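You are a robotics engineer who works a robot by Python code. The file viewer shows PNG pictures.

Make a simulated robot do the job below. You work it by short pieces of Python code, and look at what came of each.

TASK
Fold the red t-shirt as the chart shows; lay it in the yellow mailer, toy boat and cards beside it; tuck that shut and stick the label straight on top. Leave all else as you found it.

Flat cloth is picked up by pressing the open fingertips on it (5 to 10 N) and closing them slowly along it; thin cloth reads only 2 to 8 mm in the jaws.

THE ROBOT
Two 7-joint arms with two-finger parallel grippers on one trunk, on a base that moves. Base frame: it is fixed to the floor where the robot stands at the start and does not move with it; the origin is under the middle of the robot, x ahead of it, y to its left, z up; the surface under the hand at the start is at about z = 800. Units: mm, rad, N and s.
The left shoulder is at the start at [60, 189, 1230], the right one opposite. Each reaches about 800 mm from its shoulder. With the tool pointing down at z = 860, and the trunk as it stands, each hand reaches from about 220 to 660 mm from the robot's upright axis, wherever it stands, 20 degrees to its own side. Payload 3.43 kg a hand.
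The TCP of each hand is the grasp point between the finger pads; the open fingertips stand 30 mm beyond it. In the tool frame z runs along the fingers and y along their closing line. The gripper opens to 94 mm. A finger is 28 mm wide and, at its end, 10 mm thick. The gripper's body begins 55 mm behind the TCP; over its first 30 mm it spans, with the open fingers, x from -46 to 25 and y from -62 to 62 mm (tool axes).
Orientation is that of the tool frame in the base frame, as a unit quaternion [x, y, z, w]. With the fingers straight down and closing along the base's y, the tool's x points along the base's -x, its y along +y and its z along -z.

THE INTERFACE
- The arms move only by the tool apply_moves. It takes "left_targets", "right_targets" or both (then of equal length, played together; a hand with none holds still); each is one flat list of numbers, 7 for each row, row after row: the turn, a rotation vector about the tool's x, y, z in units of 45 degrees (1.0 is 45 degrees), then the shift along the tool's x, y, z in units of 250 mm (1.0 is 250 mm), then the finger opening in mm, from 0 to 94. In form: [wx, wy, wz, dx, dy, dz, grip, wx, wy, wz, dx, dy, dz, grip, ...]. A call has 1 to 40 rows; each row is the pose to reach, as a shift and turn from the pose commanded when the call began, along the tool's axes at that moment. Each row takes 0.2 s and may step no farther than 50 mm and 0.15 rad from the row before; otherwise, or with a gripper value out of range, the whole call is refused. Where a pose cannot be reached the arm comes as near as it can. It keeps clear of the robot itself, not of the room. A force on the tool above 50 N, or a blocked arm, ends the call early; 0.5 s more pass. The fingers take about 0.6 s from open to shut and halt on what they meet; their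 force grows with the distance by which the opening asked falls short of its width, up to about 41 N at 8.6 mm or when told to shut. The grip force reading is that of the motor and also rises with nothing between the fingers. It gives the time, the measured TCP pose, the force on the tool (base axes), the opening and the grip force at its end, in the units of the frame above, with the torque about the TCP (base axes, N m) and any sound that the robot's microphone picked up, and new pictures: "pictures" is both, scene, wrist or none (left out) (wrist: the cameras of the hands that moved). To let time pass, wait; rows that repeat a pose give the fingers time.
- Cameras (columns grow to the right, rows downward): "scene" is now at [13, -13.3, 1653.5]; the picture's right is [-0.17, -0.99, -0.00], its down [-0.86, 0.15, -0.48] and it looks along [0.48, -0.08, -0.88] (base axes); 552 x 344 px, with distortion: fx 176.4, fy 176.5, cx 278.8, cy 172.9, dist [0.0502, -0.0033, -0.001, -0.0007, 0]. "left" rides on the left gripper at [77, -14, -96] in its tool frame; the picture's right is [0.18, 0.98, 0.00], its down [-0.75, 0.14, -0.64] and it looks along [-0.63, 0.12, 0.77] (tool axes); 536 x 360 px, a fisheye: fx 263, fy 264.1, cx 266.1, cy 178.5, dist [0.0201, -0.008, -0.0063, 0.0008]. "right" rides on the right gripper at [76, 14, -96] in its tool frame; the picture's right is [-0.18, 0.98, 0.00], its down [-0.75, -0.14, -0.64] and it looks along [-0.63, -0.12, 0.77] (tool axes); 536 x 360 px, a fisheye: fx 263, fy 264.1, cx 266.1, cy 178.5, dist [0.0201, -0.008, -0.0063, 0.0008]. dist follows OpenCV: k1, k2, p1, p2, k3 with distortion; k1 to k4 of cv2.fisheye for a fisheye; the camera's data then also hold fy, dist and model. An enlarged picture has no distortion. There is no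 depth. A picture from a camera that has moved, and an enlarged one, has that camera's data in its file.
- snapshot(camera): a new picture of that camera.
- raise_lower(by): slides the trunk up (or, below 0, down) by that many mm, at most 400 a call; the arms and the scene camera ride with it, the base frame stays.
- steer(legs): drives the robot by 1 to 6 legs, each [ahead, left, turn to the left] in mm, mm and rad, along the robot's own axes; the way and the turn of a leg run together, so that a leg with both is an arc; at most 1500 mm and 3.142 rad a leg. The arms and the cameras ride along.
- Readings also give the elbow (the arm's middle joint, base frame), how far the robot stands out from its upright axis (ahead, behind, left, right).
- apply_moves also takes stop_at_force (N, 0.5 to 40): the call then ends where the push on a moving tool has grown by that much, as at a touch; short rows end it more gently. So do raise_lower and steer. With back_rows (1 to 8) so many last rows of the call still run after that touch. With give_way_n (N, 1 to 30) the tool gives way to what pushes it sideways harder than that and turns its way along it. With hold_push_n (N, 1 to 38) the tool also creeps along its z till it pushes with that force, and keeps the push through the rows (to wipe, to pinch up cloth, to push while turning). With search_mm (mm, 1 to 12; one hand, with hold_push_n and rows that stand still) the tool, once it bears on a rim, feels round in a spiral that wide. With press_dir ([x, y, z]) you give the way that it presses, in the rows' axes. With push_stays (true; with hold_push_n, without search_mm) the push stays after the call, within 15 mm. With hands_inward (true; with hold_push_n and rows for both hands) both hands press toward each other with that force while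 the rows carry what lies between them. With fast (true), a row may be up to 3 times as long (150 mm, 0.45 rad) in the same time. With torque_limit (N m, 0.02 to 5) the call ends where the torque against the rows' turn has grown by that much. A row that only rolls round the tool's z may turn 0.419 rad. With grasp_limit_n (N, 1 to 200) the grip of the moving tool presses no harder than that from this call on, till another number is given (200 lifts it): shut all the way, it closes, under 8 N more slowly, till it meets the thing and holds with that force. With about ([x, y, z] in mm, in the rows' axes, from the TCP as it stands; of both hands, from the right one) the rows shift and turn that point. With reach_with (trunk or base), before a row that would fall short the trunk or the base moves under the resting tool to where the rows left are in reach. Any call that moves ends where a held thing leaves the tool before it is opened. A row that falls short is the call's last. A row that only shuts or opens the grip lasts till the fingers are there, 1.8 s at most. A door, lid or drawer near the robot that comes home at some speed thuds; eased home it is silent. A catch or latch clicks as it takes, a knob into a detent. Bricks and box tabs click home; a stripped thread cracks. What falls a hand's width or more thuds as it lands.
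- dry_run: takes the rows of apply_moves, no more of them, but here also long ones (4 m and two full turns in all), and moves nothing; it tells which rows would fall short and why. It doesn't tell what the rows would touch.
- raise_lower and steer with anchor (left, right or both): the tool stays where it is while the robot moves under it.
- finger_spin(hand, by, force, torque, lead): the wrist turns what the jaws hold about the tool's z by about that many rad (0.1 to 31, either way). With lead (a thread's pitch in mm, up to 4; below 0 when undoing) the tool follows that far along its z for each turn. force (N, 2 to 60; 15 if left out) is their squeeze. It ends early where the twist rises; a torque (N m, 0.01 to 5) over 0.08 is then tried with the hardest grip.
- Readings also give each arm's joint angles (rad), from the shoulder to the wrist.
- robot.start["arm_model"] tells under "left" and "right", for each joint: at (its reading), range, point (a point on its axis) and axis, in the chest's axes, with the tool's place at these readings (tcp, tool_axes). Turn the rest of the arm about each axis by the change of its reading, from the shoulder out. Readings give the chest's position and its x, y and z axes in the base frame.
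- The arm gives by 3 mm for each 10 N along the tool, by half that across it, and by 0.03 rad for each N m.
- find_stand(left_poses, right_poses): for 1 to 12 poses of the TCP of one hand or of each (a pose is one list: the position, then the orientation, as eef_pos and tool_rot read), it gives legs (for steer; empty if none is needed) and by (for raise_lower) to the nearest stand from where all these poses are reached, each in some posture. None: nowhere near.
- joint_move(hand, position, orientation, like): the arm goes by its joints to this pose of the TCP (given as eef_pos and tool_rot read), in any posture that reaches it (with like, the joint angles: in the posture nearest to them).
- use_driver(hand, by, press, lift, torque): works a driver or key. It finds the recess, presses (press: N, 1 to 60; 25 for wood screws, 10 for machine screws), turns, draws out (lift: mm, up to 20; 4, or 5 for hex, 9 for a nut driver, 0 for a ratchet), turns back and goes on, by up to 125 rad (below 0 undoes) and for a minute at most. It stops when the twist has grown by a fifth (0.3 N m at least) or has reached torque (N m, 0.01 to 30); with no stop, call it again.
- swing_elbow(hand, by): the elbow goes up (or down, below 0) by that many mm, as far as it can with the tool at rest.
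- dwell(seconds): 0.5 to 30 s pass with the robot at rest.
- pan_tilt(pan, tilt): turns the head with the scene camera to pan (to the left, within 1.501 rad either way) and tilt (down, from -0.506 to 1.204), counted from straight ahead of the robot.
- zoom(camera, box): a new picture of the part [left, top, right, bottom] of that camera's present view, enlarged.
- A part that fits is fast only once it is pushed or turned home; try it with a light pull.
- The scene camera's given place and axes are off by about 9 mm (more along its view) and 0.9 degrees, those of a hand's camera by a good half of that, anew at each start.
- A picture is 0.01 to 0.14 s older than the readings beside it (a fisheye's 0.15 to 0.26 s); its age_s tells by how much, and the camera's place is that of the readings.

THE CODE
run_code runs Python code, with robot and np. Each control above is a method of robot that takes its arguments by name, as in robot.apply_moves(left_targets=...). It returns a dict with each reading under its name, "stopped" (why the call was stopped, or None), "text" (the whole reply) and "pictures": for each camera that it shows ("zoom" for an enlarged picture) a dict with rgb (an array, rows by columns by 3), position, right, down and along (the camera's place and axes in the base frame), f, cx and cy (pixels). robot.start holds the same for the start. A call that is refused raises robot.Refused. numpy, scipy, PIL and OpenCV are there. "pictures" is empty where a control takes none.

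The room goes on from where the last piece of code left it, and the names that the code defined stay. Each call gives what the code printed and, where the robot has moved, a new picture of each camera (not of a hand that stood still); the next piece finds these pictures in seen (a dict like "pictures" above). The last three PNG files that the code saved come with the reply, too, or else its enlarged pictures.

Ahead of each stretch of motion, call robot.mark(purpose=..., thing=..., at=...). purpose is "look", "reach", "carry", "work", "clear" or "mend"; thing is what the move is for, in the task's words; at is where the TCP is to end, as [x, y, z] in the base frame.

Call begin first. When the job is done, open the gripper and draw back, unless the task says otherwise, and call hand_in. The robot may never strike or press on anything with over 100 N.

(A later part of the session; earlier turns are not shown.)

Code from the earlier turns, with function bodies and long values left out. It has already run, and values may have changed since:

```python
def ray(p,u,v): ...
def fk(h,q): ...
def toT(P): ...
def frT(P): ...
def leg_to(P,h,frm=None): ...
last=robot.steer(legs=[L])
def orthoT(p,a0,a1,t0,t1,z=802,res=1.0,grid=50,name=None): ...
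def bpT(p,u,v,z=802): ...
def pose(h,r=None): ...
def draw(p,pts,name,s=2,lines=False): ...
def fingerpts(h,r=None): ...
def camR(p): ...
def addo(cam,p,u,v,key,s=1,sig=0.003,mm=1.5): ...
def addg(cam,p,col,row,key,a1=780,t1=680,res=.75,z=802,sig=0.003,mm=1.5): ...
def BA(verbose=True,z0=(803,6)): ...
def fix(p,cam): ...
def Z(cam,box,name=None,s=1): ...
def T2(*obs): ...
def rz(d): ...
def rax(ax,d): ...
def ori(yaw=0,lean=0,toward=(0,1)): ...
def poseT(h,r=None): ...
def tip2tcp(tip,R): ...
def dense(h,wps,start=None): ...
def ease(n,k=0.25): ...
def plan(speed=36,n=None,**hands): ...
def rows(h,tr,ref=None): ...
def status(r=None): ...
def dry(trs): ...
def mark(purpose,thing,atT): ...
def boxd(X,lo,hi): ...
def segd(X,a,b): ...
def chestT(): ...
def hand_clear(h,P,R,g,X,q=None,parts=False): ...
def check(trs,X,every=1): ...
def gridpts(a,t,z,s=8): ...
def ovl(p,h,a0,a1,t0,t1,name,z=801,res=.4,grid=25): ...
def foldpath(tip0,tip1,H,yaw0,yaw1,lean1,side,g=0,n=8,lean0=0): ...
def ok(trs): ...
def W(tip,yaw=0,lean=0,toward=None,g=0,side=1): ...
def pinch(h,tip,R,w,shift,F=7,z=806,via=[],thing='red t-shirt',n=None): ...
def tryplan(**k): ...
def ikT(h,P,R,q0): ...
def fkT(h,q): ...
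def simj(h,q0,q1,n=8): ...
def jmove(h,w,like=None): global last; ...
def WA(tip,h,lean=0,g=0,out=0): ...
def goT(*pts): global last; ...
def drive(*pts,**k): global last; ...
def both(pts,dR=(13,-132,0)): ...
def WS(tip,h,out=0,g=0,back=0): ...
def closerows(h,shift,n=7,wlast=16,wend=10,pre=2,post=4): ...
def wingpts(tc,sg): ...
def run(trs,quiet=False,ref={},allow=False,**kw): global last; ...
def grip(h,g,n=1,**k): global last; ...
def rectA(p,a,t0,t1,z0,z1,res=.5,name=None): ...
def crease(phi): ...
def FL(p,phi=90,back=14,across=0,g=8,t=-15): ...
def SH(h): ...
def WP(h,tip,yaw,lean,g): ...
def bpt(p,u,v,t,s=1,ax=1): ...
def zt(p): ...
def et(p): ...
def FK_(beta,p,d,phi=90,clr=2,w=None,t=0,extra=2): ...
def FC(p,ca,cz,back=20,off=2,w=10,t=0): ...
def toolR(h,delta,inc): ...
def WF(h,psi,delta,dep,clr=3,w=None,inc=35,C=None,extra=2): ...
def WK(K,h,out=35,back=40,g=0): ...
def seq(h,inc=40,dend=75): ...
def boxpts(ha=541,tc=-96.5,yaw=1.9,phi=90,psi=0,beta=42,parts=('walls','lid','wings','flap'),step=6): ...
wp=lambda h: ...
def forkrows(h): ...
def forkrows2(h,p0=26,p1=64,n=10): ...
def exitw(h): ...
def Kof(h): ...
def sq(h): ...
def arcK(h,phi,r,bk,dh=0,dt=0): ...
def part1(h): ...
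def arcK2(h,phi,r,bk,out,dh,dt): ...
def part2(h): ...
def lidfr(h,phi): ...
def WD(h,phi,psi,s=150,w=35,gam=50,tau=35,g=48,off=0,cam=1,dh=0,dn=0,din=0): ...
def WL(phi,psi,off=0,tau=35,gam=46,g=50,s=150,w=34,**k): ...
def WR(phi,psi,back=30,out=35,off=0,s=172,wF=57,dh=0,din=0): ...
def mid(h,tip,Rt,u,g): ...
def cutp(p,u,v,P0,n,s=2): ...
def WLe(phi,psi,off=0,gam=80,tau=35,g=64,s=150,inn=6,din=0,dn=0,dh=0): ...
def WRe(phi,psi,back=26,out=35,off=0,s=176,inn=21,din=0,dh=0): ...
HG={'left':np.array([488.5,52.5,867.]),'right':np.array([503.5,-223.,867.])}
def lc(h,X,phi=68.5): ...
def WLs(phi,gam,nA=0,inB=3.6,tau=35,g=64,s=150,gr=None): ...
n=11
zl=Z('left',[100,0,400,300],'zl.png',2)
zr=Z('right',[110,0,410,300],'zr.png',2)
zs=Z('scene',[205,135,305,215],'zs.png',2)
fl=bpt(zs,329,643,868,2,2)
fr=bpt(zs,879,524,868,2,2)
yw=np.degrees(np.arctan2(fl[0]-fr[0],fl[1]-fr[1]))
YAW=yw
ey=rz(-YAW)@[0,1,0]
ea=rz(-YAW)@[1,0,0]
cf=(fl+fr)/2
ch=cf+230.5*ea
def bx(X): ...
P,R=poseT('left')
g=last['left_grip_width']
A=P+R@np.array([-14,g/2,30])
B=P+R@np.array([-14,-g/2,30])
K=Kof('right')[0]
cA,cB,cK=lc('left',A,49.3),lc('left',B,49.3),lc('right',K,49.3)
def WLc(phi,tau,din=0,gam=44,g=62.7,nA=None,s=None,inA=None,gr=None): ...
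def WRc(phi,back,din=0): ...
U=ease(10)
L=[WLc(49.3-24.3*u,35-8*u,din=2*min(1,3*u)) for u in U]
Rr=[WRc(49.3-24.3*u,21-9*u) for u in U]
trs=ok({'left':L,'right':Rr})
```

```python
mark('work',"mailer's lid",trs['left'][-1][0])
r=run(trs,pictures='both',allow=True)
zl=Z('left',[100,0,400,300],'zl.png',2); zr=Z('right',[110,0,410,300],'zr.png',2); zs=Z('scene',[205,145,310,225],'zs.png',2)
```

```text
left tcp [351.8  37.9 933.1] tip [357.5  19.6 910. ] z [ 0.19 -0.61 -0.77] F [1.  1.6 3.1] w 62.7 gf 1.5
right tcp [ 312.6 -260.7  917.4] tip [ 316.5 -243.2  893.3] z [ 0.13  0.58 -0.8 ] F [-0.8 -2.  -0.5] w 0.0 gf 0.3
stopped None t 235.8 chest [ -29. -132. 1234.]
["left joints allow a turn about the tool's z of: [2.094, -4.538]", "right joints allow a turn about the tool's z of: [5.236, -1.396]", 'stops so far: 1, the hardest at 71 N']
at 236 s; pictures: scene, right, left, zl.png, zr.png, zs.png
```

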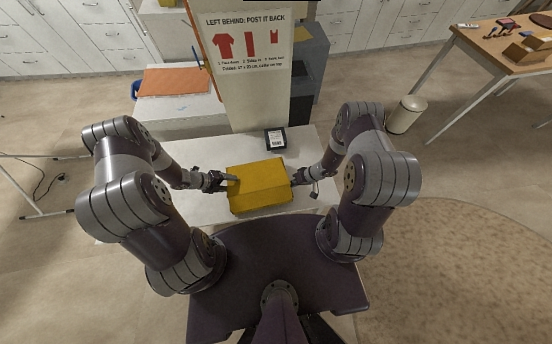

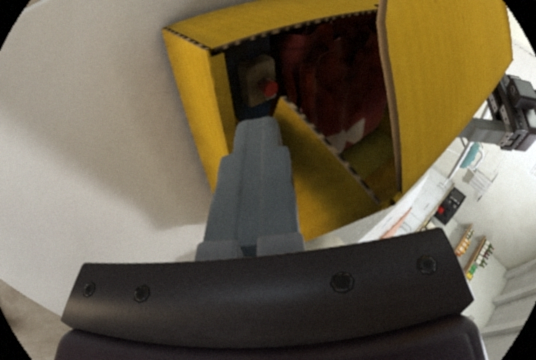

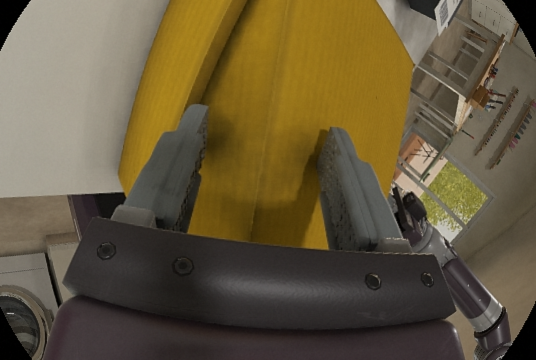

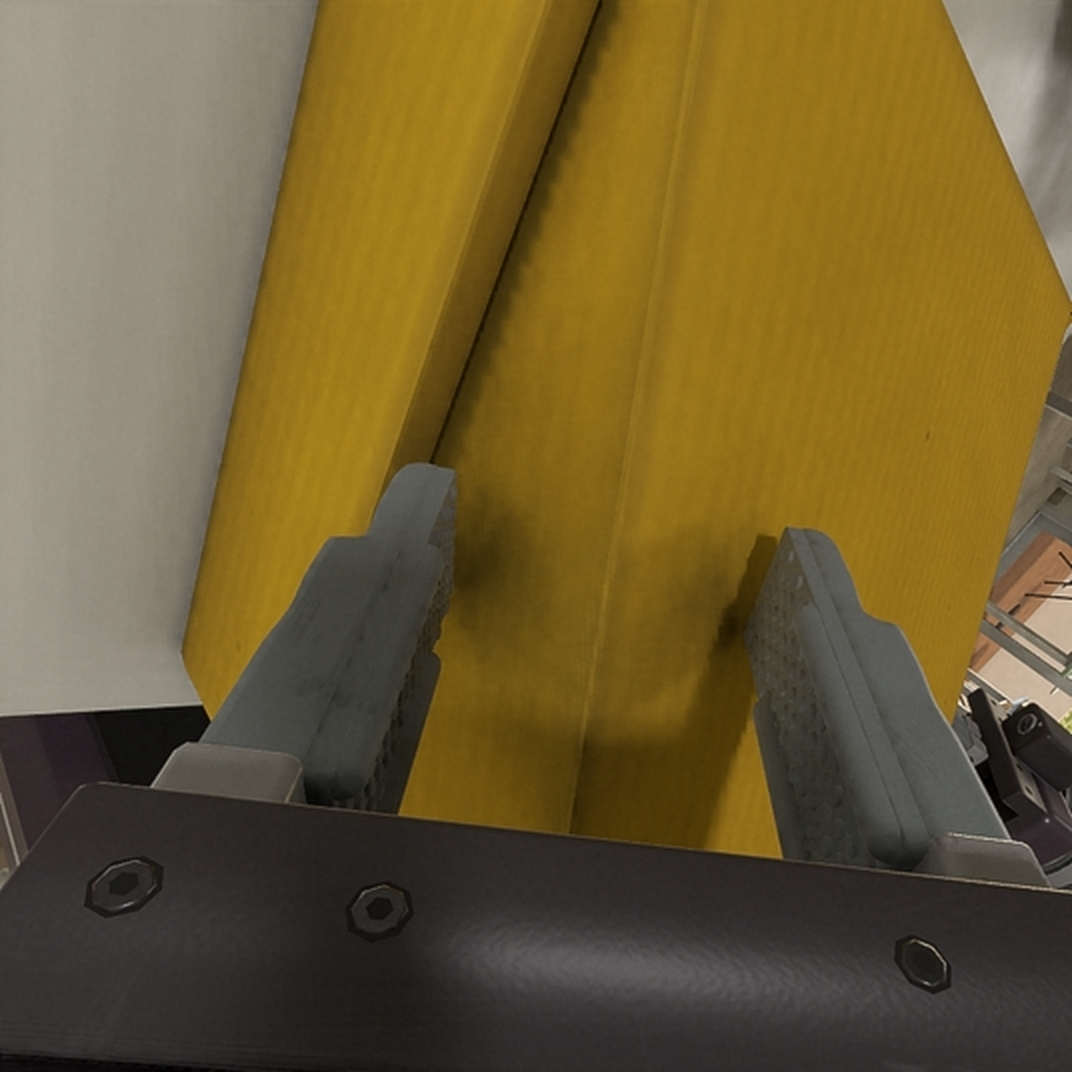

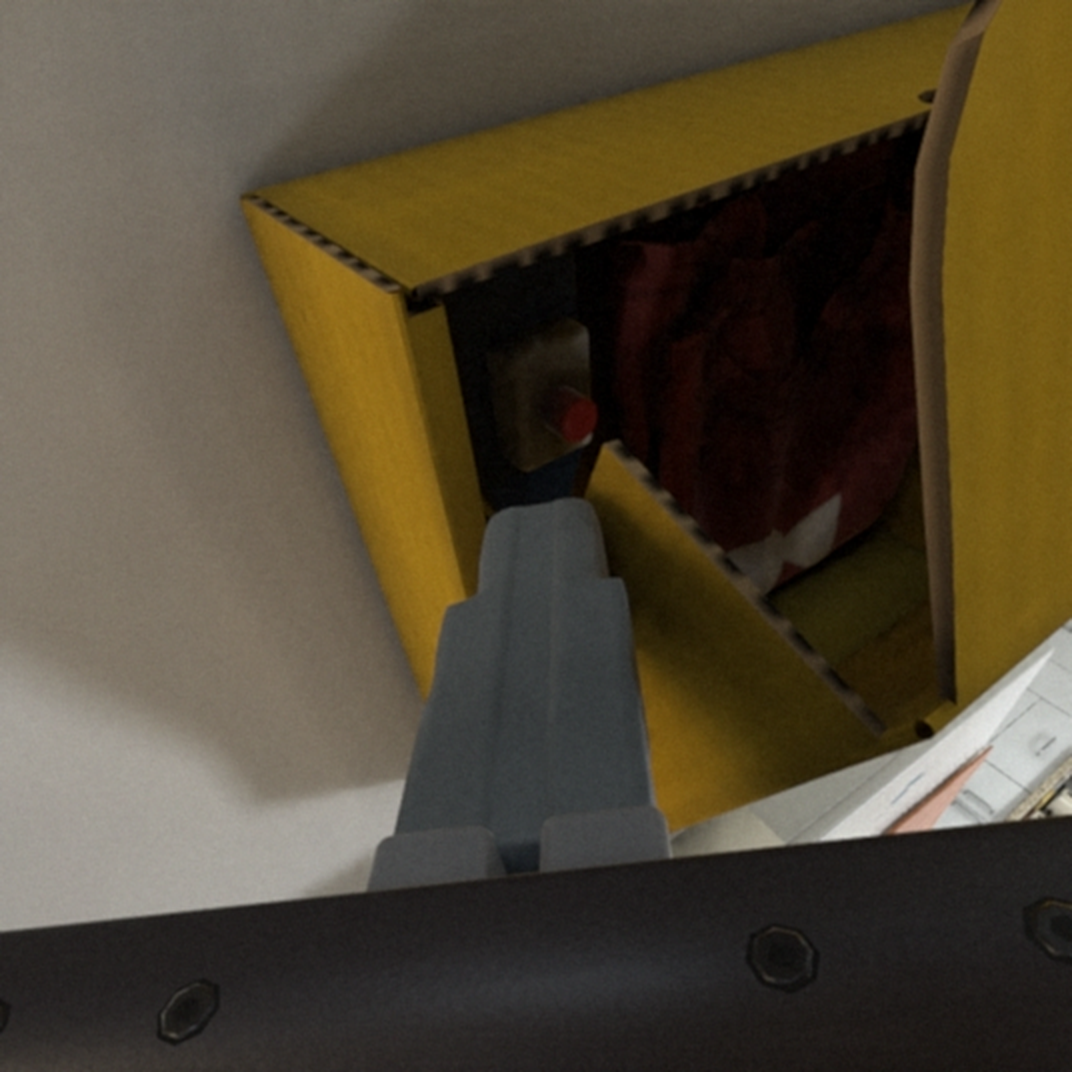

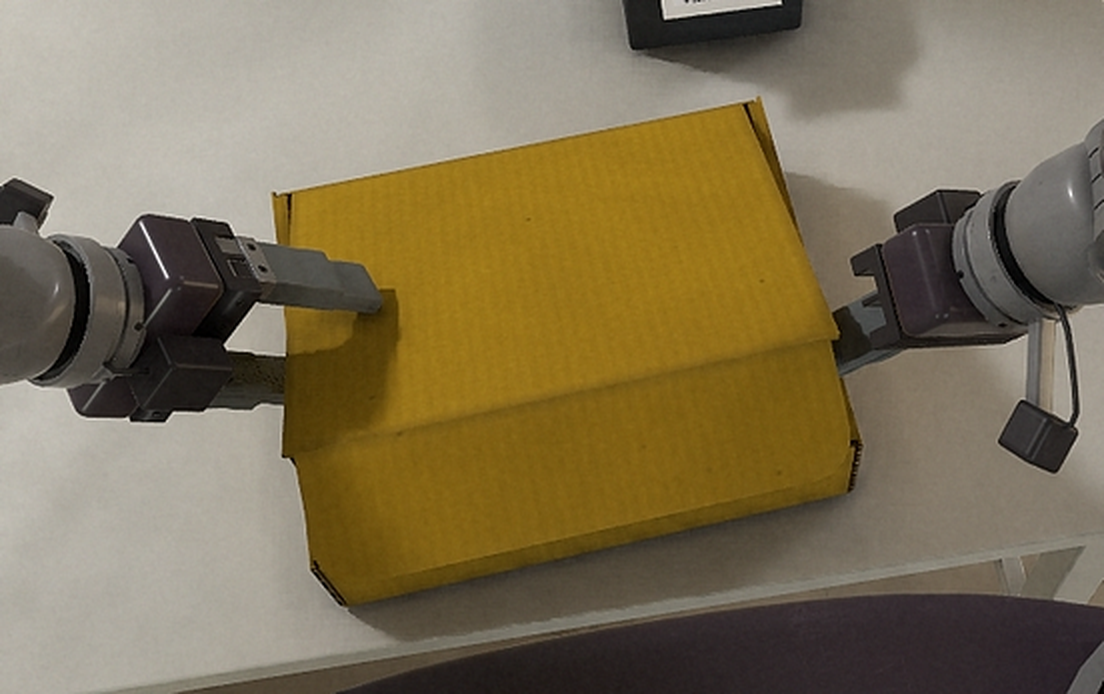

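```python
fl=bpt(zs,310,565,868,2,2); fr=bpt(zs,862,441,868,2,2); yw=np.degrees(np.arctan2(fl[0]-fr[0],fl[1]-fr[1])); print('front',fl,fr,yw, T2((zs,862,441,2),(zr,400,291,2)))
bl=bpt(zs,273,194,870,2,2); br=bpt(zs,761,98,870,2,2); print('back outer',bl,br,np.degrees(np.arctan2(bl[0]-br[0],bl[1]-br[1])))
YAW=yw; ey=rz(-YAW)@[0,1,0]; ea=rz(-YAW)@[1,0,0]; cf=(fl+fr)/2; ch=cf+230.5*ea; print('hinge centre',ch)
print('lid corner R',T2((zs,839,339,2),(zr,925,737,2)))
for z in(962,967): print('lid corners',bx(bpt(zs,283,457,z,2,2)),bx(bpt(zs,839,339,z,2,2)))
for z in(940,948): print('flap edge',bx(bpt(zs,358,587,z,2,2)),bx(bpt(zs,600,530,z,2,2)),bx(bpt(zs,825,476,z,2,2)))
print('flap side by right cam',[bx(cutp(zr,u,v,ch-133*ey,ey)) for u,v in[(947,700),(927,270),(940,130)]])
print('front wall top by right cam',[bx(bpt(zr,u,v,867,2,2)) for u,v in[(412,288),(415,300),(920,110),(922,122)]])
print('bottom',bx(bpt(zs,347,606,799,2,2)),bx(bpt(zs,853,490,799,2,2)),bpt(zs,347,606,799,2,2))
print(last['text'])
```

```text
front [245.5  42.2 868. ] [ 269.9 -257.3  868. ] -4.657550245885001 (array([ 269., -257.,  872.]), [0.4, 0.4])
back outer [474.7  58.7 870. ] [ 498.8 -238.4  870. ] -4.637534670625668
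hinge centre [487.43884763 -88.83337936 868.        ]
lid corner R (array([ 290., -243.,  965.]), [2.0, 2.0])
lid corners [-208.   138.3  962. ] [-209.1 -136.9  962. ]
lid corners [-210.1  137.2  967. ] [-211.4 -136.1  967. ]
flap edge [-271.9  114.7  940. ] [-271.    -2.1  940. ] [-269.6 -114.9  940. ]
flap edge [-274.6  113.3  948. ] [-273.6   -2.2  948. ] [-272.2 -113.6  948. ]
flap side by right cam [array([-207.9, -133. ,  964.6]), array([-248.7, -133. ,  946.3]), array([-257.9, -133. ,  943.9])]
front wall top by right cam [array([-228.9, -145.5,  867. ]), array([-227.1, -145.3,  867. ]), array([-231.3,  -14.6,  867. ]), array([-228.8,  -12.6,  867. ])]
bottom [-234.4  146.4  799. ] [-234.1 -149.2  799. ] [241.9  38.  799. ]
time: 235.8
left_eef_pos: [333.3, 118.8, 933.1]
left_tool_rot: [0.89, 0.305, 0.07, 0.333]
left_ft_force: [0.6, 1.8, 3.1]
left_moment: [0.01, -0.02, -0.02]
left_grip_width: 62.7
left_gripper_force: 1.5
left_joint angles: [0.356, 0.55, 0.874, 1.637, -1.721, -0.703, -1.326]
left_elbow: [218.1, 199.0, 1358.0]
right_eef_pos: [364.7, -180.7, 917.4]
right_tool_rot: [-0.177, 0.933, 0.309, 0.054]
right_ft_force: [-0.3, -2.1, -0.5]
right_moment: [-0.08, -0.08, -0.08]
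right_grip_width: 0.0
right_gripper_force: 0.3
right_joint angles: [0.234, 0.367, 1.178, 1.562, 1.515, 0.641, -1.873]
right_elbow: [321.0, -304.0, 1352.1]
left joints allow a turn about the tool's z of: [2.094, -4.538]
right joints allow a turn about the tool's z of: [5.236, -1.396]
trunk travel left (down, up): [-806.0, 184.0]
robot x, y, heading: [4.5, -134.4, 0.239]
stands out: [460.0, 260.0, 350.0, 300.0]
chest position: [2.9, -135.3, 1233.6]
chest axes: [[0.9715, 0.2368, -0.0014], [-0.2368, 0.9716, 0.0], [0.0014, 0.0004, 1.0]]
head pan, tilt: [-0.171, 1.065]
stops so far: 1, the hardest at 71 N
at 236 s; pictures: none, as the robot has not moved
```

```python
def B2T(x,y,z): return np.r_[(ch+x*ea+y*ey)[:2],z]
def WFl(x,y,z,out=20,lean=3,mode='A',g=0):
    "right hand; (x,y,z) = middle of the tip's edge that faces the flap, box frame"
    if mode=='A': R=WA([0,0,0],'right',lean,0,out)[1]           # closing along a, camera outward
    elif mode=='S': R=WS([0,0,0],'right',out,0,-lean)[1]         # camera toward robot
    else: R=WS([0,0,0],'right',out,0,-lean)[1]@np.diag([-1,-1,1])  # camera away
    R=rz(-YAW)@R
    ax=1 if mode=='A' else 0; off=np.zeros(3); off[ax]=np.sign(R[:,ax]@ea)*(10+g/2 if mode=='A' else 14); off[2]=30
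    return (B2T(x,y,z)-R@off,R,g)
for mode in 'ASC':
  for out in(0,20,40):
    for y in(0,50):
        w0=WRc(25,12); w=[(w0[0]+[-5,-25,12],w0[1],0),WFl(-285,-150,925,out,3,mode),WFl(-285,y,925,out,3,mode),WFl(-222,y,875,out,3,mode)]
        f,Ln=dense('right',w); tr=[f(u) for u in np.linspace(0,1,21)[1:]]
        r=robot.dry_run(right_targets=rows('right',tr))
        q=np.array(last['right_joint angles'])
        for x in tr: q,e,er=ikT('right',x[0],x[1],q)
        print(mode,out,y,q.round(2),r['text'][:230].replace('\n',' '))
```

```text
A 0 0 [-0.73  0.98  0.01  2.15  0.6   0.06 -1.52] every row is in reach
A 0 50 [-0.84  1.02 -0.04  2.04  0.24  0.16 -1.04] every row is in reach
A 20 0 [-0.49  0.22  1.35  1.38  1.31  0.35 -2.44] every row is in reach
A 20 50 [-0.65  0.31  1.25  1.36  1.35  0.33 -2.32] every row is in reach
A 40 0 [-0.24  0.25  1.55  1.2   1.49  0.7  -2.86] every row is in reach
A 40 50 [-0.42  0.27  1.54  1.15  1.62  0.67 -2.8 ] every row is in reach
S 0 0 [-0.73  1.09 -0.21  2.27  0.87  0.04 -0.22] right hand would fall short: row 7, 8, 9, 10, 11, 12, 13, 14, 15, 16, 17, 18, 19, 20 (row 7: the arm would meet the robot's body; short by 7.0 mm and 0.052 rad; another posture of the arm reaches the last pose; with reach_with the
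S 0 50 [-0.85  1.11 -0.22  2.15  0.27  0.14  0.51] right hand would fall short: row 7, 8, 9, 10, 11, 12, 13, 14, 15, 16, 17, 18, 19, 20 (row 7: the arm would meet the robot's body; short by 17.0 mm and 0.122 rad; another posture of the arm reaches the last pose; with reach_with th
S 20 0 [-0.5   0.43  1.01  1.66  1.73  0.34 -1.29] right hand would fall short: row 6, 7, 8, 9, 10, 11, 12, 13, 14, 15, 16, 17, 18, 19 (row 6: the arm would meet the robot's body; short by 12.0 mm and 0.052 rad; another posture of the arm reaches the last pose; with reach_with the
S 20 50 [-0.65  0.51  0.91  1.63  1.76  0.33 -1.16] right hand would fall short: row 5, 6, 7, 8, 9, 10, 11, 12, 13, 14, 15, 16, 17, 18, 19 (row 5: the arm would meet the robot's body; short by 5.0 mm and 0.017 rad; another posture of the arm reaches the last pose; with reach_with t
S 40 0 [-0.25  0.48  1.18  1.53  1.73  0.71 -1.55] right hand would fall short: row 6, 7, 8, 9, 10, 11, 12, 13, 14, 15, 16, 17, 18 (row 6: the arm would meet the robot's body; short by 12.0 mm and 0.035 rad; another posture of the arm reaches the last pose; with reach_with the rob
S 40 50 [-0.43  0.49  1.17  1.48  1.86  0.7  -1.49] right hand would fall short: row 5, 6, 7, 8, 9, 10, 11, 12, 13, 14, 15, 16, 17, 18 (row 5: the arm would meet the robot's body; short by 6.0 mm and 0.017 rad; another posture of the arm reaches the last pose; with reach_with the r
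C 0 0 [-0.73  0.33  1.16  1.38  0.11  0.31 -2.59] every row is in reach
C 0 50 [-0.85  0.43  1.07  1.3   0.1   0.37 -2.47] every row is in reach
C 20 0 [-0.62  0.    1.66  1.07  0.5   0.4  -3.  ] right hand would fall short: row 11, 12, 13, 14, 15, 16, 17, 18, 19, 20 (row 11: joint 3, 7 at its end (1 is at the shoulder); short by 7.0 mm and 0.262 rad; another posture of the arm reaches the last pose; with reach_with the ro
C 20 50 [-0.72  0.08  1.66  0.94  0.59  0.42 -3.  ] right hand would fall short: row 10, 11, 12, 13, 14, 15, 16, 17, 18, 19, 20 (row 10: joint 3, 7 at its end (1 is at the shoulder); short by 4.0 mm and 0.14 rad; another posture of the arm reaches the last pose; with reach_with the
C 40 0 [-0.59  0.02  1.66  1.01  0.58  0.47 -3.  ] right hand would fall short: row 9, 10, 11, 12, 13, 14, 15, 16, 17, 18, 19, 20 (row 9: joint 3, 7 at its end (1 is at the shoulder); short by 6.0 mm and 0.209 rad; another posture of the arm reaches the last pose; with reach_with 
C 40 50 [-0.69  0.1   1.66  0.88  0.68  0.48 -3.  ] right hand would fall short: row 9, 10, 11, 12, 13, 14, 15, 16, 17, 18, 19, 20 (row 9: joint 3, 7 at its end (1 is at the shoulder); short by 8.0 mm and 0.297 rad; another posture of the arm reaches the last pose; with reach_with
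at 236 s; pictures: scene
```

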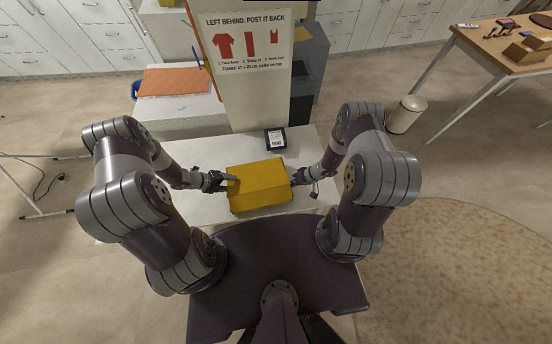

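```python
dHL=np.r_[(ch+138*ey+2*ea)[:2],867.]; HG['left']=dHL; HG['right']=np.r_[(ch-141*ey+3*ea)[:2],867.]
P,R=poseT('left'); g=last['left_grip_width']
A=P+R@np.array([-14,g/2,30]); cA=lc('left',A,24.9); print(cA,lc('left',P+R@np.array([-14,-g/2,30]),24.9))
def WFr(x,y,z,out=10,lean=2): return WFl(x+3,y-3,z,out,lean,'A')
w0=poseT('right')
wr=[(w0[0]+[0,-14,4],w0[1],0),mid('right',B2T(-225,-178,915),WFr(0,0,0,25)[1],.35,0),mid('right',B2T(-285,-165,928),WFr(0,0,0,20)[1],.8,0),WFr(-291,-90,930,18),WFr(-288,40,930,10)]
tr_r=plan(speed=34,right=wr)['right']; n=len(tr_r); print(n)
def lrow(k):
    u=np.clip((k+1)/4,0,1); v=np.clip((k-3)/(n-5),0,1); v=v*v*(3-2*v)
    return WLc(24.9,27,gam=44-14*u,g=62.7+17.3*u,s=cA[0]+(106-cA[0])*v,nA=cA[1]-.5,gr=round(62.7+17.3*u,1))
trs=ok({'left':[lrow(k) for k in range(n)],'right':tr_r})
X=boxpts(487.4,-88.8,YAW,24.9,90,45,step=4); check({'right':tr_r},X,1)
print([{k:round(v) for k,v in hand_clear('left',*lrow(k),X,None,True).items()} for k in(0,3,n-1)])
```

```text
[142.1   4.6  46.2] [141.7 -39.    1.2]
24
right [(1, 'f1'), (9, 'f1'), (14, 'f1'), (19, 'f1'), (23, 'f1'), (26, 'f1'), (26, 'f1'), (28, 'f1'), (32, 'f1'), (35, 'f1'), (31, 'f1'), (26, 'f1'), (23, 'f1'), (23, 'f1'), (21, 'f2'), (9, 'f2'), (13, 'f2b'), (13, 'f2b'), (14, 'f2b'), (14, 'f2b'), (14, 'f2b'), (14, 'f2b'), (14, 'f2'), (13, 'f2')] q [-0.87  0.23  0.9   1.87  1.33  0.15 -2.1 ]
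[{'f1': 6, 'f2': 4, 'f1b': 22, 'f2b': 18, 'body': 35, 'cam': 108, 'wrist': 84}, {'f1': 6, 'f2': 22, 'f1b': 24, 'f2b': 33, 'body': 43, 'cam': 115, 'wrist': 91}, {'f1': 6, 'f2': 15, 'f1b': 24, 'f2b': 33, 'body': 43, 'cam': 115, 'wrist': 91}]
at 236 s; pictures: scene
```

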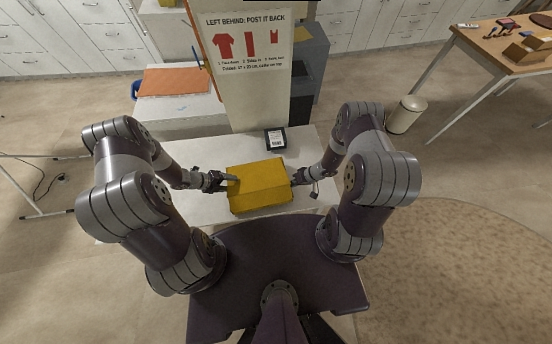

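```python
wr[2]=mid('right',B2T(-292,-168,928),WFr(0,0,0,20)[1],.8,0)
tr_r=plan(speed=36,right=wr)['right']; n=len(tr_r)
trs=ok({'left':[lrow(k) for k in range(n)],'right':tr_r}); check({'right':tr_r},X,1)
mark('reach',"mailer's tuck flap",tr_r[-1][0])
r=run(trs,pictures='both',allow=True)
print(last['right_joint angles'])
zr=Z('right',[110,0,410,300],'zr.png',2); zs=Z('scene',[205,145,310,225],'zs.png',2)
```

```text
right [(2, 'f1'), (9, 'f1'), (15, 'f1'), (20, 'f1'), (24, 'f1'), (26, 'f1'), (26, 'f1'), (29, 'f1'), (35, 'f1'), (33, 'f1'), (28, 'f1'), (26, 'f1'), (28, 'f1'), (27, 'f2'), (17, 'f2'), (15, 'f2'), (13, 'f2b'), (14, 'f2b'), (14, 'f2b'), (14, 'f2b'), (14, 'f2b'), (13, 'f2'), (13, 'f2')] q [-0.87  0.23  0.9   1.87  1.33  0.15 -2.1 ]
left tcp [385.9  46.2 922.8] tip [389.5  33.2 896. ] z [ 0.12 -0.43 -0.89] F [ 0.5 -0.6  1.3] w 80.6 gf 0.2
right tcp [191.1 -80.  960.5] tip [189.5 -74.9 931. ] z [-0.05  0.17 -0.98] F [-0.7  0.2  0.3] w 0.0 gf 0.2
stopped None t 240.9 chest [ -29. -131. 1237.]
["left joints allow a turn about the tool's z of: [2.443, -4.363]", "right joints allow a turn about the tool's z of: [0.349, -1.745]", 'stops so far: 1, the hardest at 71 N']
[-0.874, 0.215, 0.934, 1.847, 1.258, 0.157, -2.03]
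at 241 s; pictures: scene, right, left, zr.png, zs.png
```

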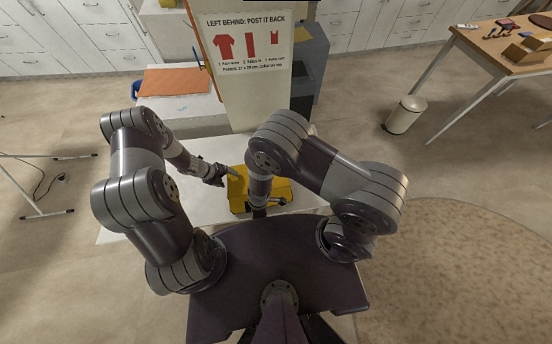

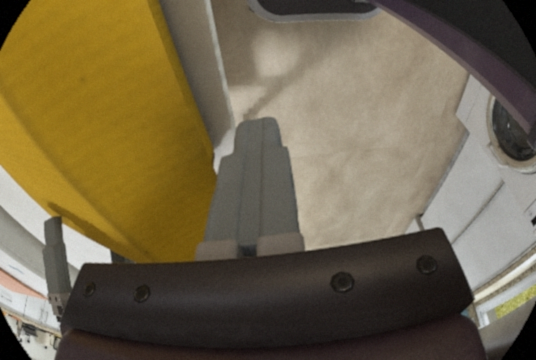

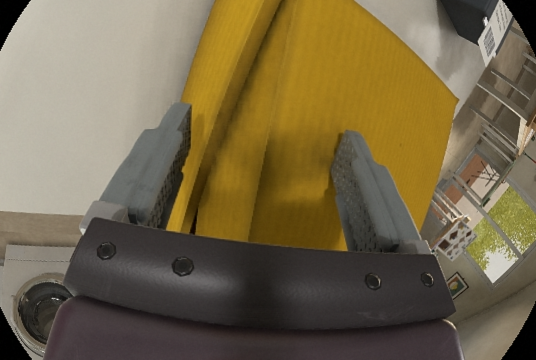

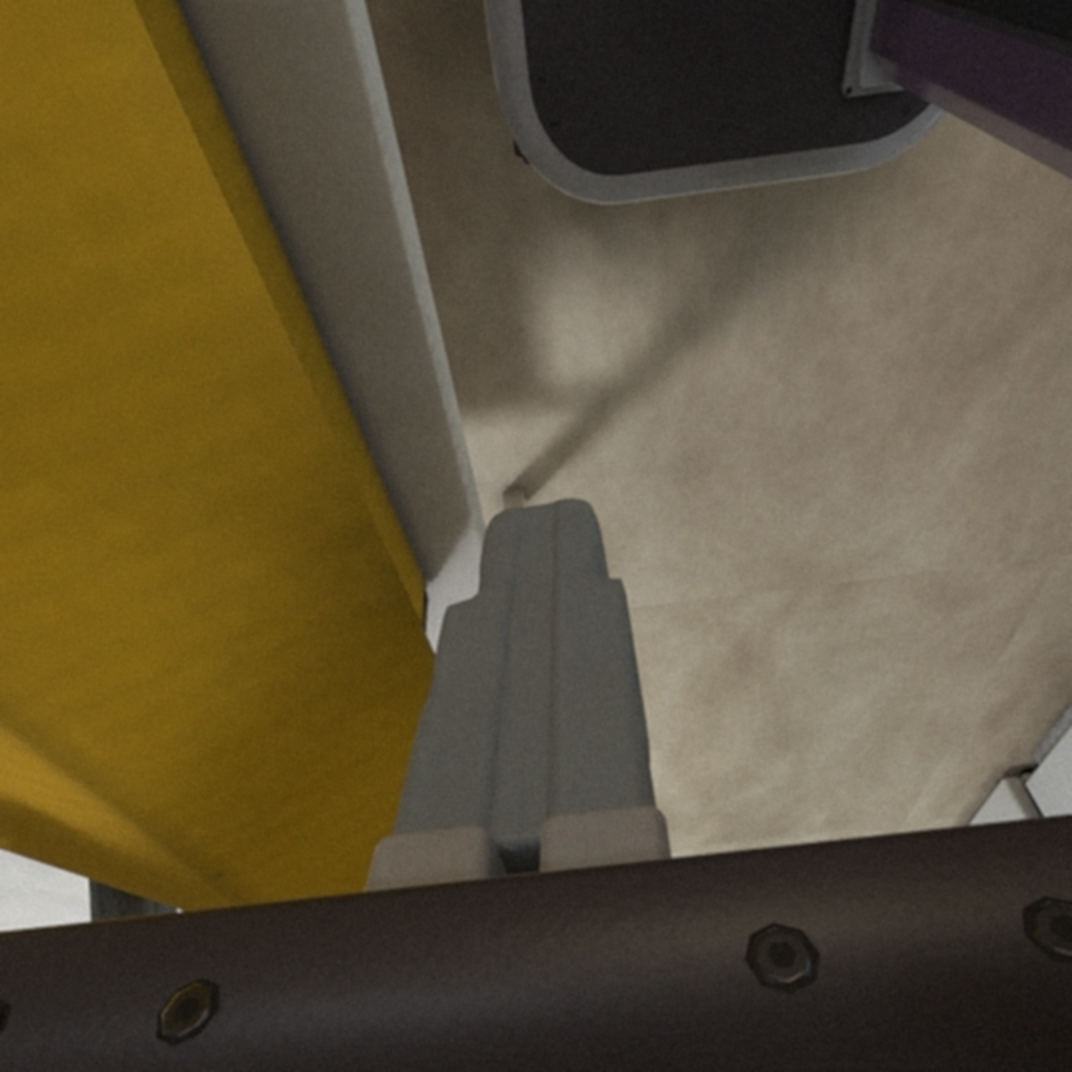

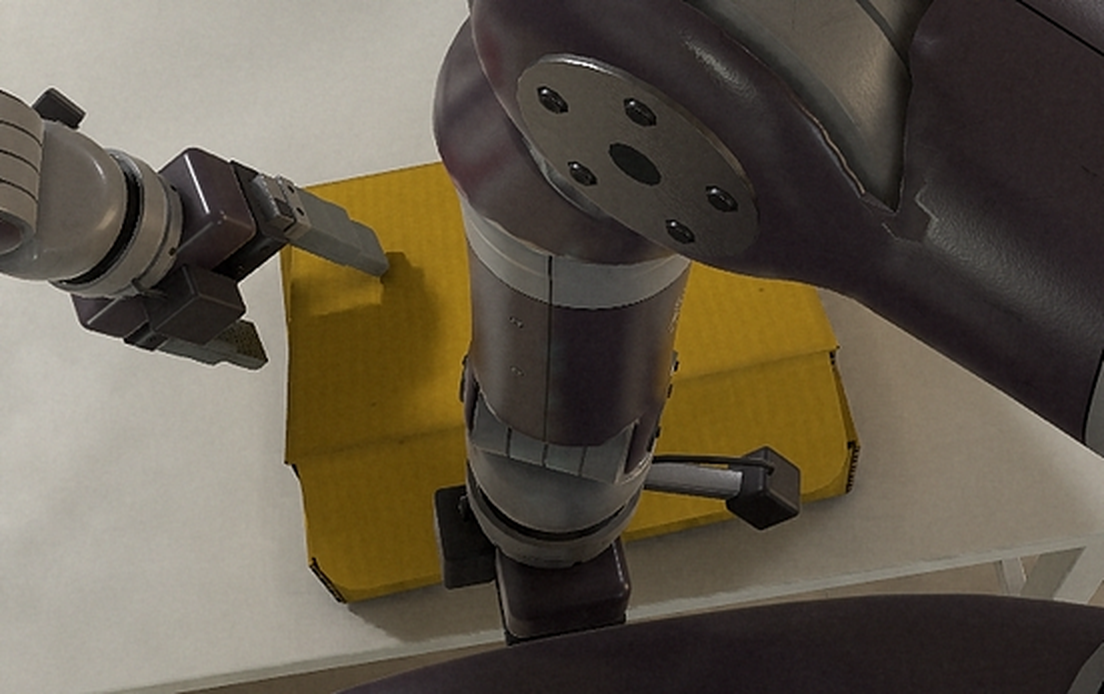

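```python
def line2d(p,u,v,s=2):
    "ray in the box's (x,z) plane"
    d=toT(ray(p,(u+.5)/s-.5,(v+.5)/s-.5)); o=bx(toT(p['position'])); return np.array([o[0],o[2]]),np.array([d@ea,d[2]])
def isect(a,b):
    t=np.linalg.solve(np.stack([a[1],-b[1]],1),b[0]-a[0]); return (a[0]+t[0]*a[1]).round(1)
def oncirc(l,c,r):
    o,d=l; d=d/np.linalg.norm(d); m=(np.array(c)-o)@d; h=np.sqrt(r*r-np.sum((o+m*d-c)**2)); return [(o+(m+k*h)*d).round(1) for k in(-1,1)]
print('front',bx(bpt(zs,308,563,868,2,2)),bx(bpt(zs,860,443,868,2,2)))
for u,v in[(286,463),(837,348)]:
    c=oncirc(line2d(zs,u,v),[0,869],231)[0]; print('crease',c,np.degrees(np.arctan2(c[1]-869,-c[0])).round(1))
print('crease by right',oncirc(line2d(zr,20,730),[0,869],231)[0])
print('edge',isect(line2d(zs,360,591),line2d(zr,400,580)),isect(line2d(zs,700,515),line2d(zr,135,3)))
print('on flap circle',oncirc(line2d(zr,400,580),[-212,959],67),oncirc(line2d(zr,135,3),[-212,959],67))
print('box bottom edge by right',bx(bpt(zr,180,3,799,2,2)),bx(bpt(zr,427,582,799,2,2)))
P,R=poseT('right'); print('finger far face',bx(P+R@[0,np.sign(R[:,1]@ea)*10,30]))
```

```text
front [-228.3  152.3  868. ] [-230.5 -148.8  868. ]
crease [-210.9  963.3] 24.1
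crease [-212.   960.7] 23.4
crease by right [-210.4  964.4]
edge [-303.6 1031.6] [-307.8 1042.7]
on flap circle [array([-278.7,  965.8]), array([-257.4,  909.8])] [array([-278.7,  965.6]), array([-257.7,  910. ])]
box bottom edge by right [-226.2  -43.   799. ] [-226.7  147.9  799. ]
finger far face [-285.8   38.2  930.6]
at 241 s; pictures: none, as the robot has not moved
```

```python
def WT_(x,z,lean,y=38,out=10): return WFl(x,y,z,out,lean,'A')
Rr=[WT_(-280,929,2),WT_(-272,927.5,2)]
for u in ease(11):
    al=np.radians(21+(80.5-21)*u); Rr.append(WT_(-208-67*np.cos(al)+1.5*(1-u),962-67*np.sin(al)-11,2-14*u))
print([bx(x[0]+30*x[1][:,2]) for x in Rr])
trs=ok({'right':Rr})
mark('work',"mailer's tuck flap",Rr[-1][0])
r=run(trs,pictures='both',allow=True)
zr=Z('right',[110,0,410,300],'zr.png',2); zs=Z('scene',[205,145,310,225],'zs.png',2)
```

```text
[array([-290. ,   37.9,  929.3]), array([-282. ,   37.9,  927.8]), array([-278.1,   38. ,  924.9]), array([-276. ,   38. ,  919.9]), array([-272.2,   38. ,  913. ]), array([-267.6,   38.1,  906.7]), array([-262.4,   38.1,  900.9]), array([-256.6,   38.2,  895.8]), array([-250.3,   38.2,  891.4]), array([-243.5,   38.3,  887.7]), array([-236.4,   38.3,  884.9]), array([-231.3,   38.3,  883.4]), array([-228.8,   38.4,  882.9])]
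left tcp [386.5  46.5 923.6] tip [390.3  33.4 896.9] z [ 0.12 -0.44 -0.89] F [ 2.9 -0.1  3. ] w 80.6 gf 1.1
right tcp [250.4 -75.1 911. ] tip [256.  -69.5 882.1] z [ 0.19  0.19 -0.96] F [-4.2  0.2 -0.4] w 0.0 gf 0.4
stopped None t 243.9 chest [ -29. -131. 1237.]
["right joints allow a turn about the tool's z of: [6.283, -2.094]", 'stops so far: 1, the hardest at 71 N']
at 244 s; pictures: scene, right, zr.png, zs.png
```

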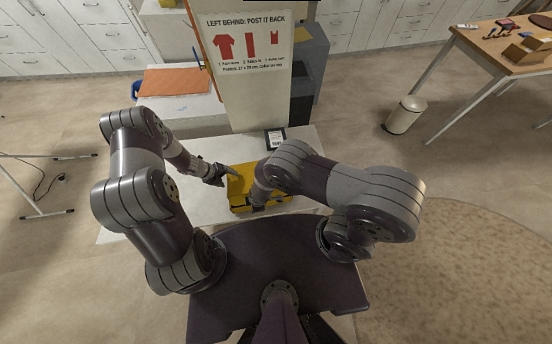

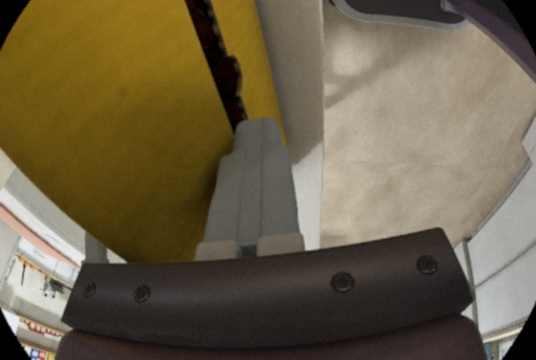

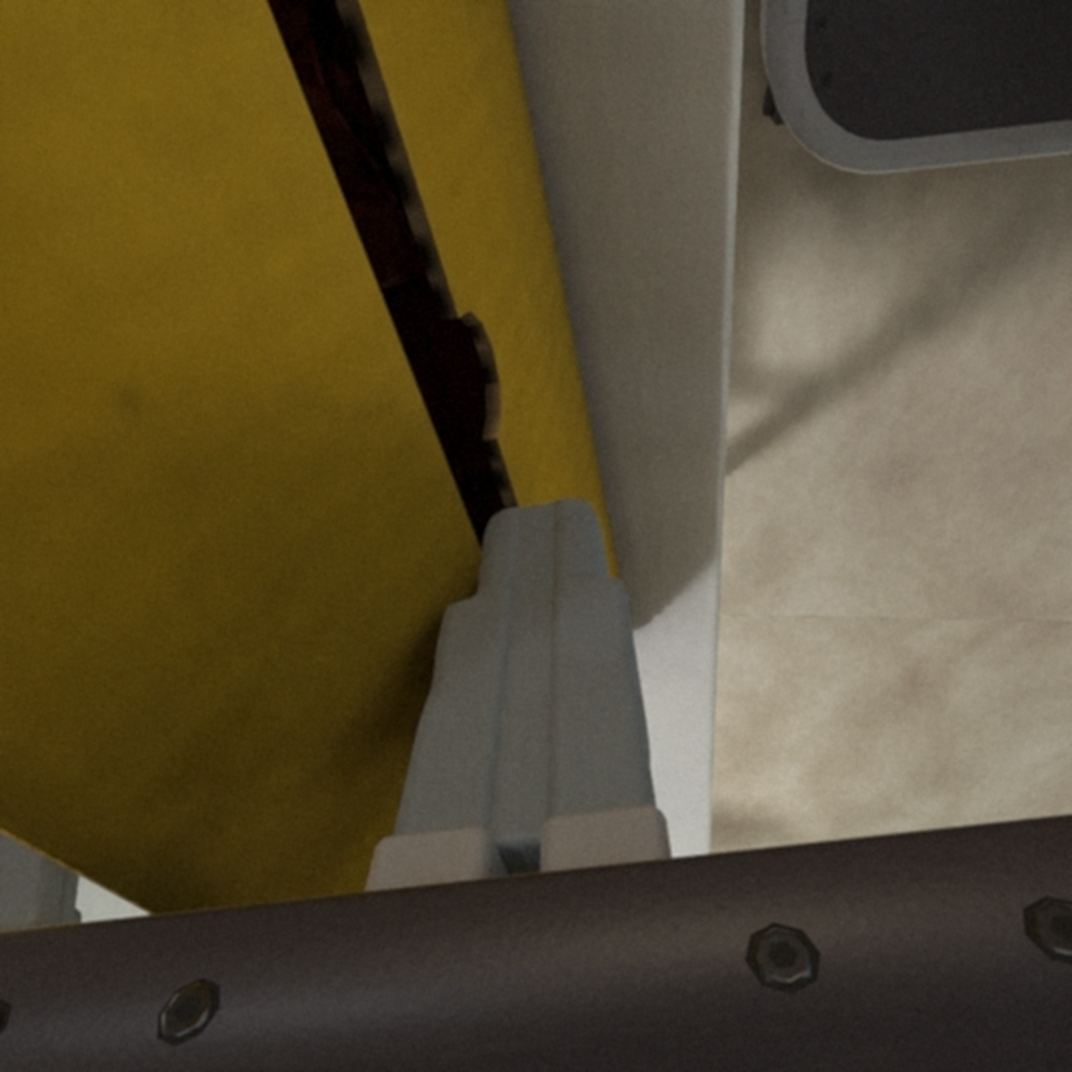

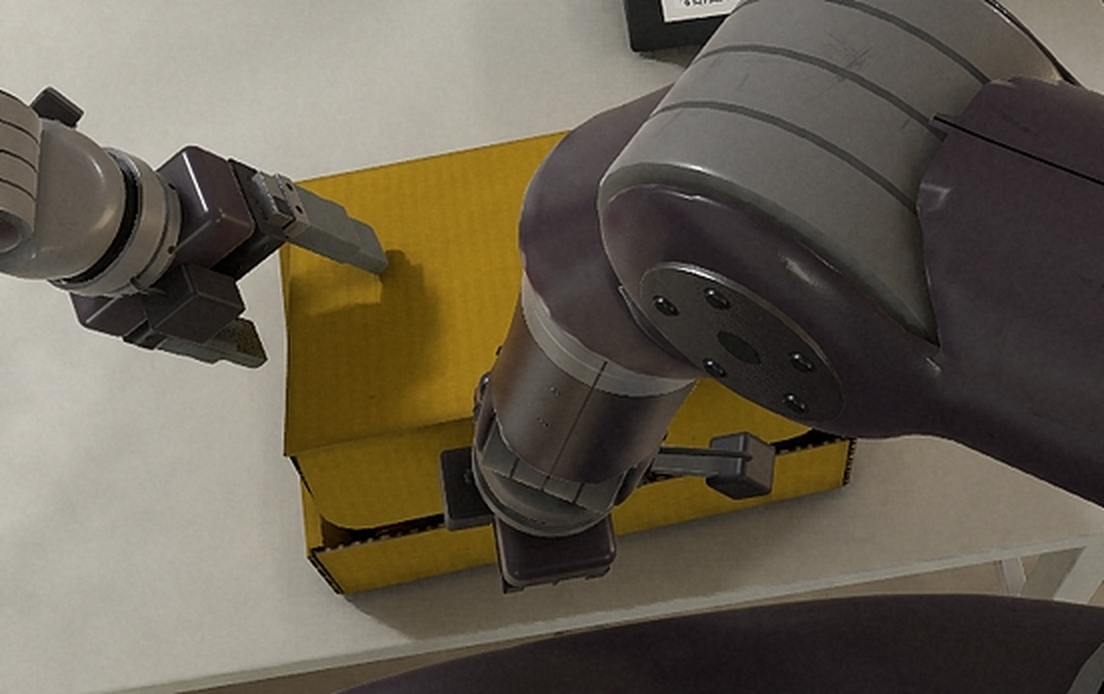

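```python
print('front by scene',bx(bpt(zs,306,553,868,2,2)),bx(bpt(zs,857,436,868,2,2)))
c=oncirc(line2d(zs,284,456),[5,869],231)[0]; print('crease',c)
for z in(866,869): print('wall outer',bx(bpt(zr,357,0,z,2,2)),bx(bpt(zr,519,503,z,2,2)),'inner',bx(bpt(zr,335,0,z,2,2)),bx(bpt(zr,503,503,z,2,2)))
print('bottom',bx(bpt(zr,506,0,799,2,2)),bx(bpt(zr,617,570,799,2,2)))
for z in(893,897,901): print('flap edge',bx(bpt(zr,266,0,z,2,2)),bx(bpt(zr,482,545,z,2,2)),'scene',bx(bpt(zs,360,528,z,2,2)))
P,R=poseT('right'); print('finger far face',bx(P+R@[0,np.sign(R[:,1]@ea)*10,30]),'cam',bx(toT(zr['position'])))
print('finger seen',bx(cutp(zr,490,515,P+R@[14,0,0],R[:,0])),bx(P+R@[14,np.sign(R[:,1]@ea)*10,30]),bx(cutp(zr,447,606,P+R@[14,0,0],R[:,0])))
```

```text
front by scene [-222.8  152.8  868. ] [-226.2 -148.3  868. ]
crease [-206.5  961.8]
wall outer [-218.5  -44.   866. ] [-219.    34.1  866. ] inner [-215.7  -44.6  866. ] [-215.5   33.8  866. ]
wall outer [-219.8  -44.2  869. ] [-220.3   31.9  869. ] inner [-217.   -44.7  869. ] [-216.9   31.6  869. ]
bottom [-220.5  -35.   799. ] [-219.6  115.1  799. ]
flap edge [-220.6  -47.1  893. ] [-221.3   22.4  893. ] scene [-225.   119.3  893. ]
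flap edge [-222.7  -47.1  897. ] [-223.3   19.1  897. ] scene [-226.6  118.6  897. ]
flap edge [-224.8  -47.3  901. ] [-225.4   15.8  901. ] scene [-228.  118.  901.]
finger far face [-219.3   37.7  884. ] cam [-266.   -49.5  979.7]
finger seen [-220.    23.6  883.2] [-219.3   23.9  881.6] [-221.4   18.7  911.3]
at 244 s; pictures: none, as the robot has not moved
```

```python
PL,RL=trs_l=lrow(n-1)[:2]
PLm,RLm=poseT('left'); PR,RR=Rr[-1][:2]
N=8
L=[(PL+(-5*ea+[0,0,-7.5])*(k+1)/N,RL,80) for k in range(N)]
Rr2=[(PR+(8.5*ea+[0,0,-.5])*np.clip((k-.5)/(N-2),0,1),RR,0) for k in range(N)]
print(PL-PLm,PR-poseT('right')[0])
trs=ok({'left':L,'right':Rr2})
r=run(trs,pictures='both',allow=True,ref={'left':(PL,RL),'right':(PR,RR)})
zr=Z('right',[110,0,410,300],'zr.png',2); zs=Z('scene',[205,145,310,225],'zs.png',2)
```

```text
[-0.23640911 -0.08753688  0.08001348] [0.03349084 0.3019059  0.76995447]
left tcp [384.8  46.4 921.5] tip [388.8  32.8 895. ] z [ 0.13 -0.45 -0.88] F [ 8.6  1.1 16.5] w 81.3 gf 5.0
right tcp [257.4 -75.2 908.4] tip [263.  -69.9 879.4] z [ 0.19  0.18 -0.97] F [-5.5 -0.3 -6.3] w 0.0 gf 0.6
stopped None t 245.6 chest [ -29. -131. 1237.]
["left joints allow a turn about the tool's z of: [2.269, -4.363]", "right joints allow a turn about the tool's z of: [6.283, -2.094]", 'stops so far: 1, the hardest at 71 N']
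at 246 s; pictures: scene, right, zr.png, zs.png
```

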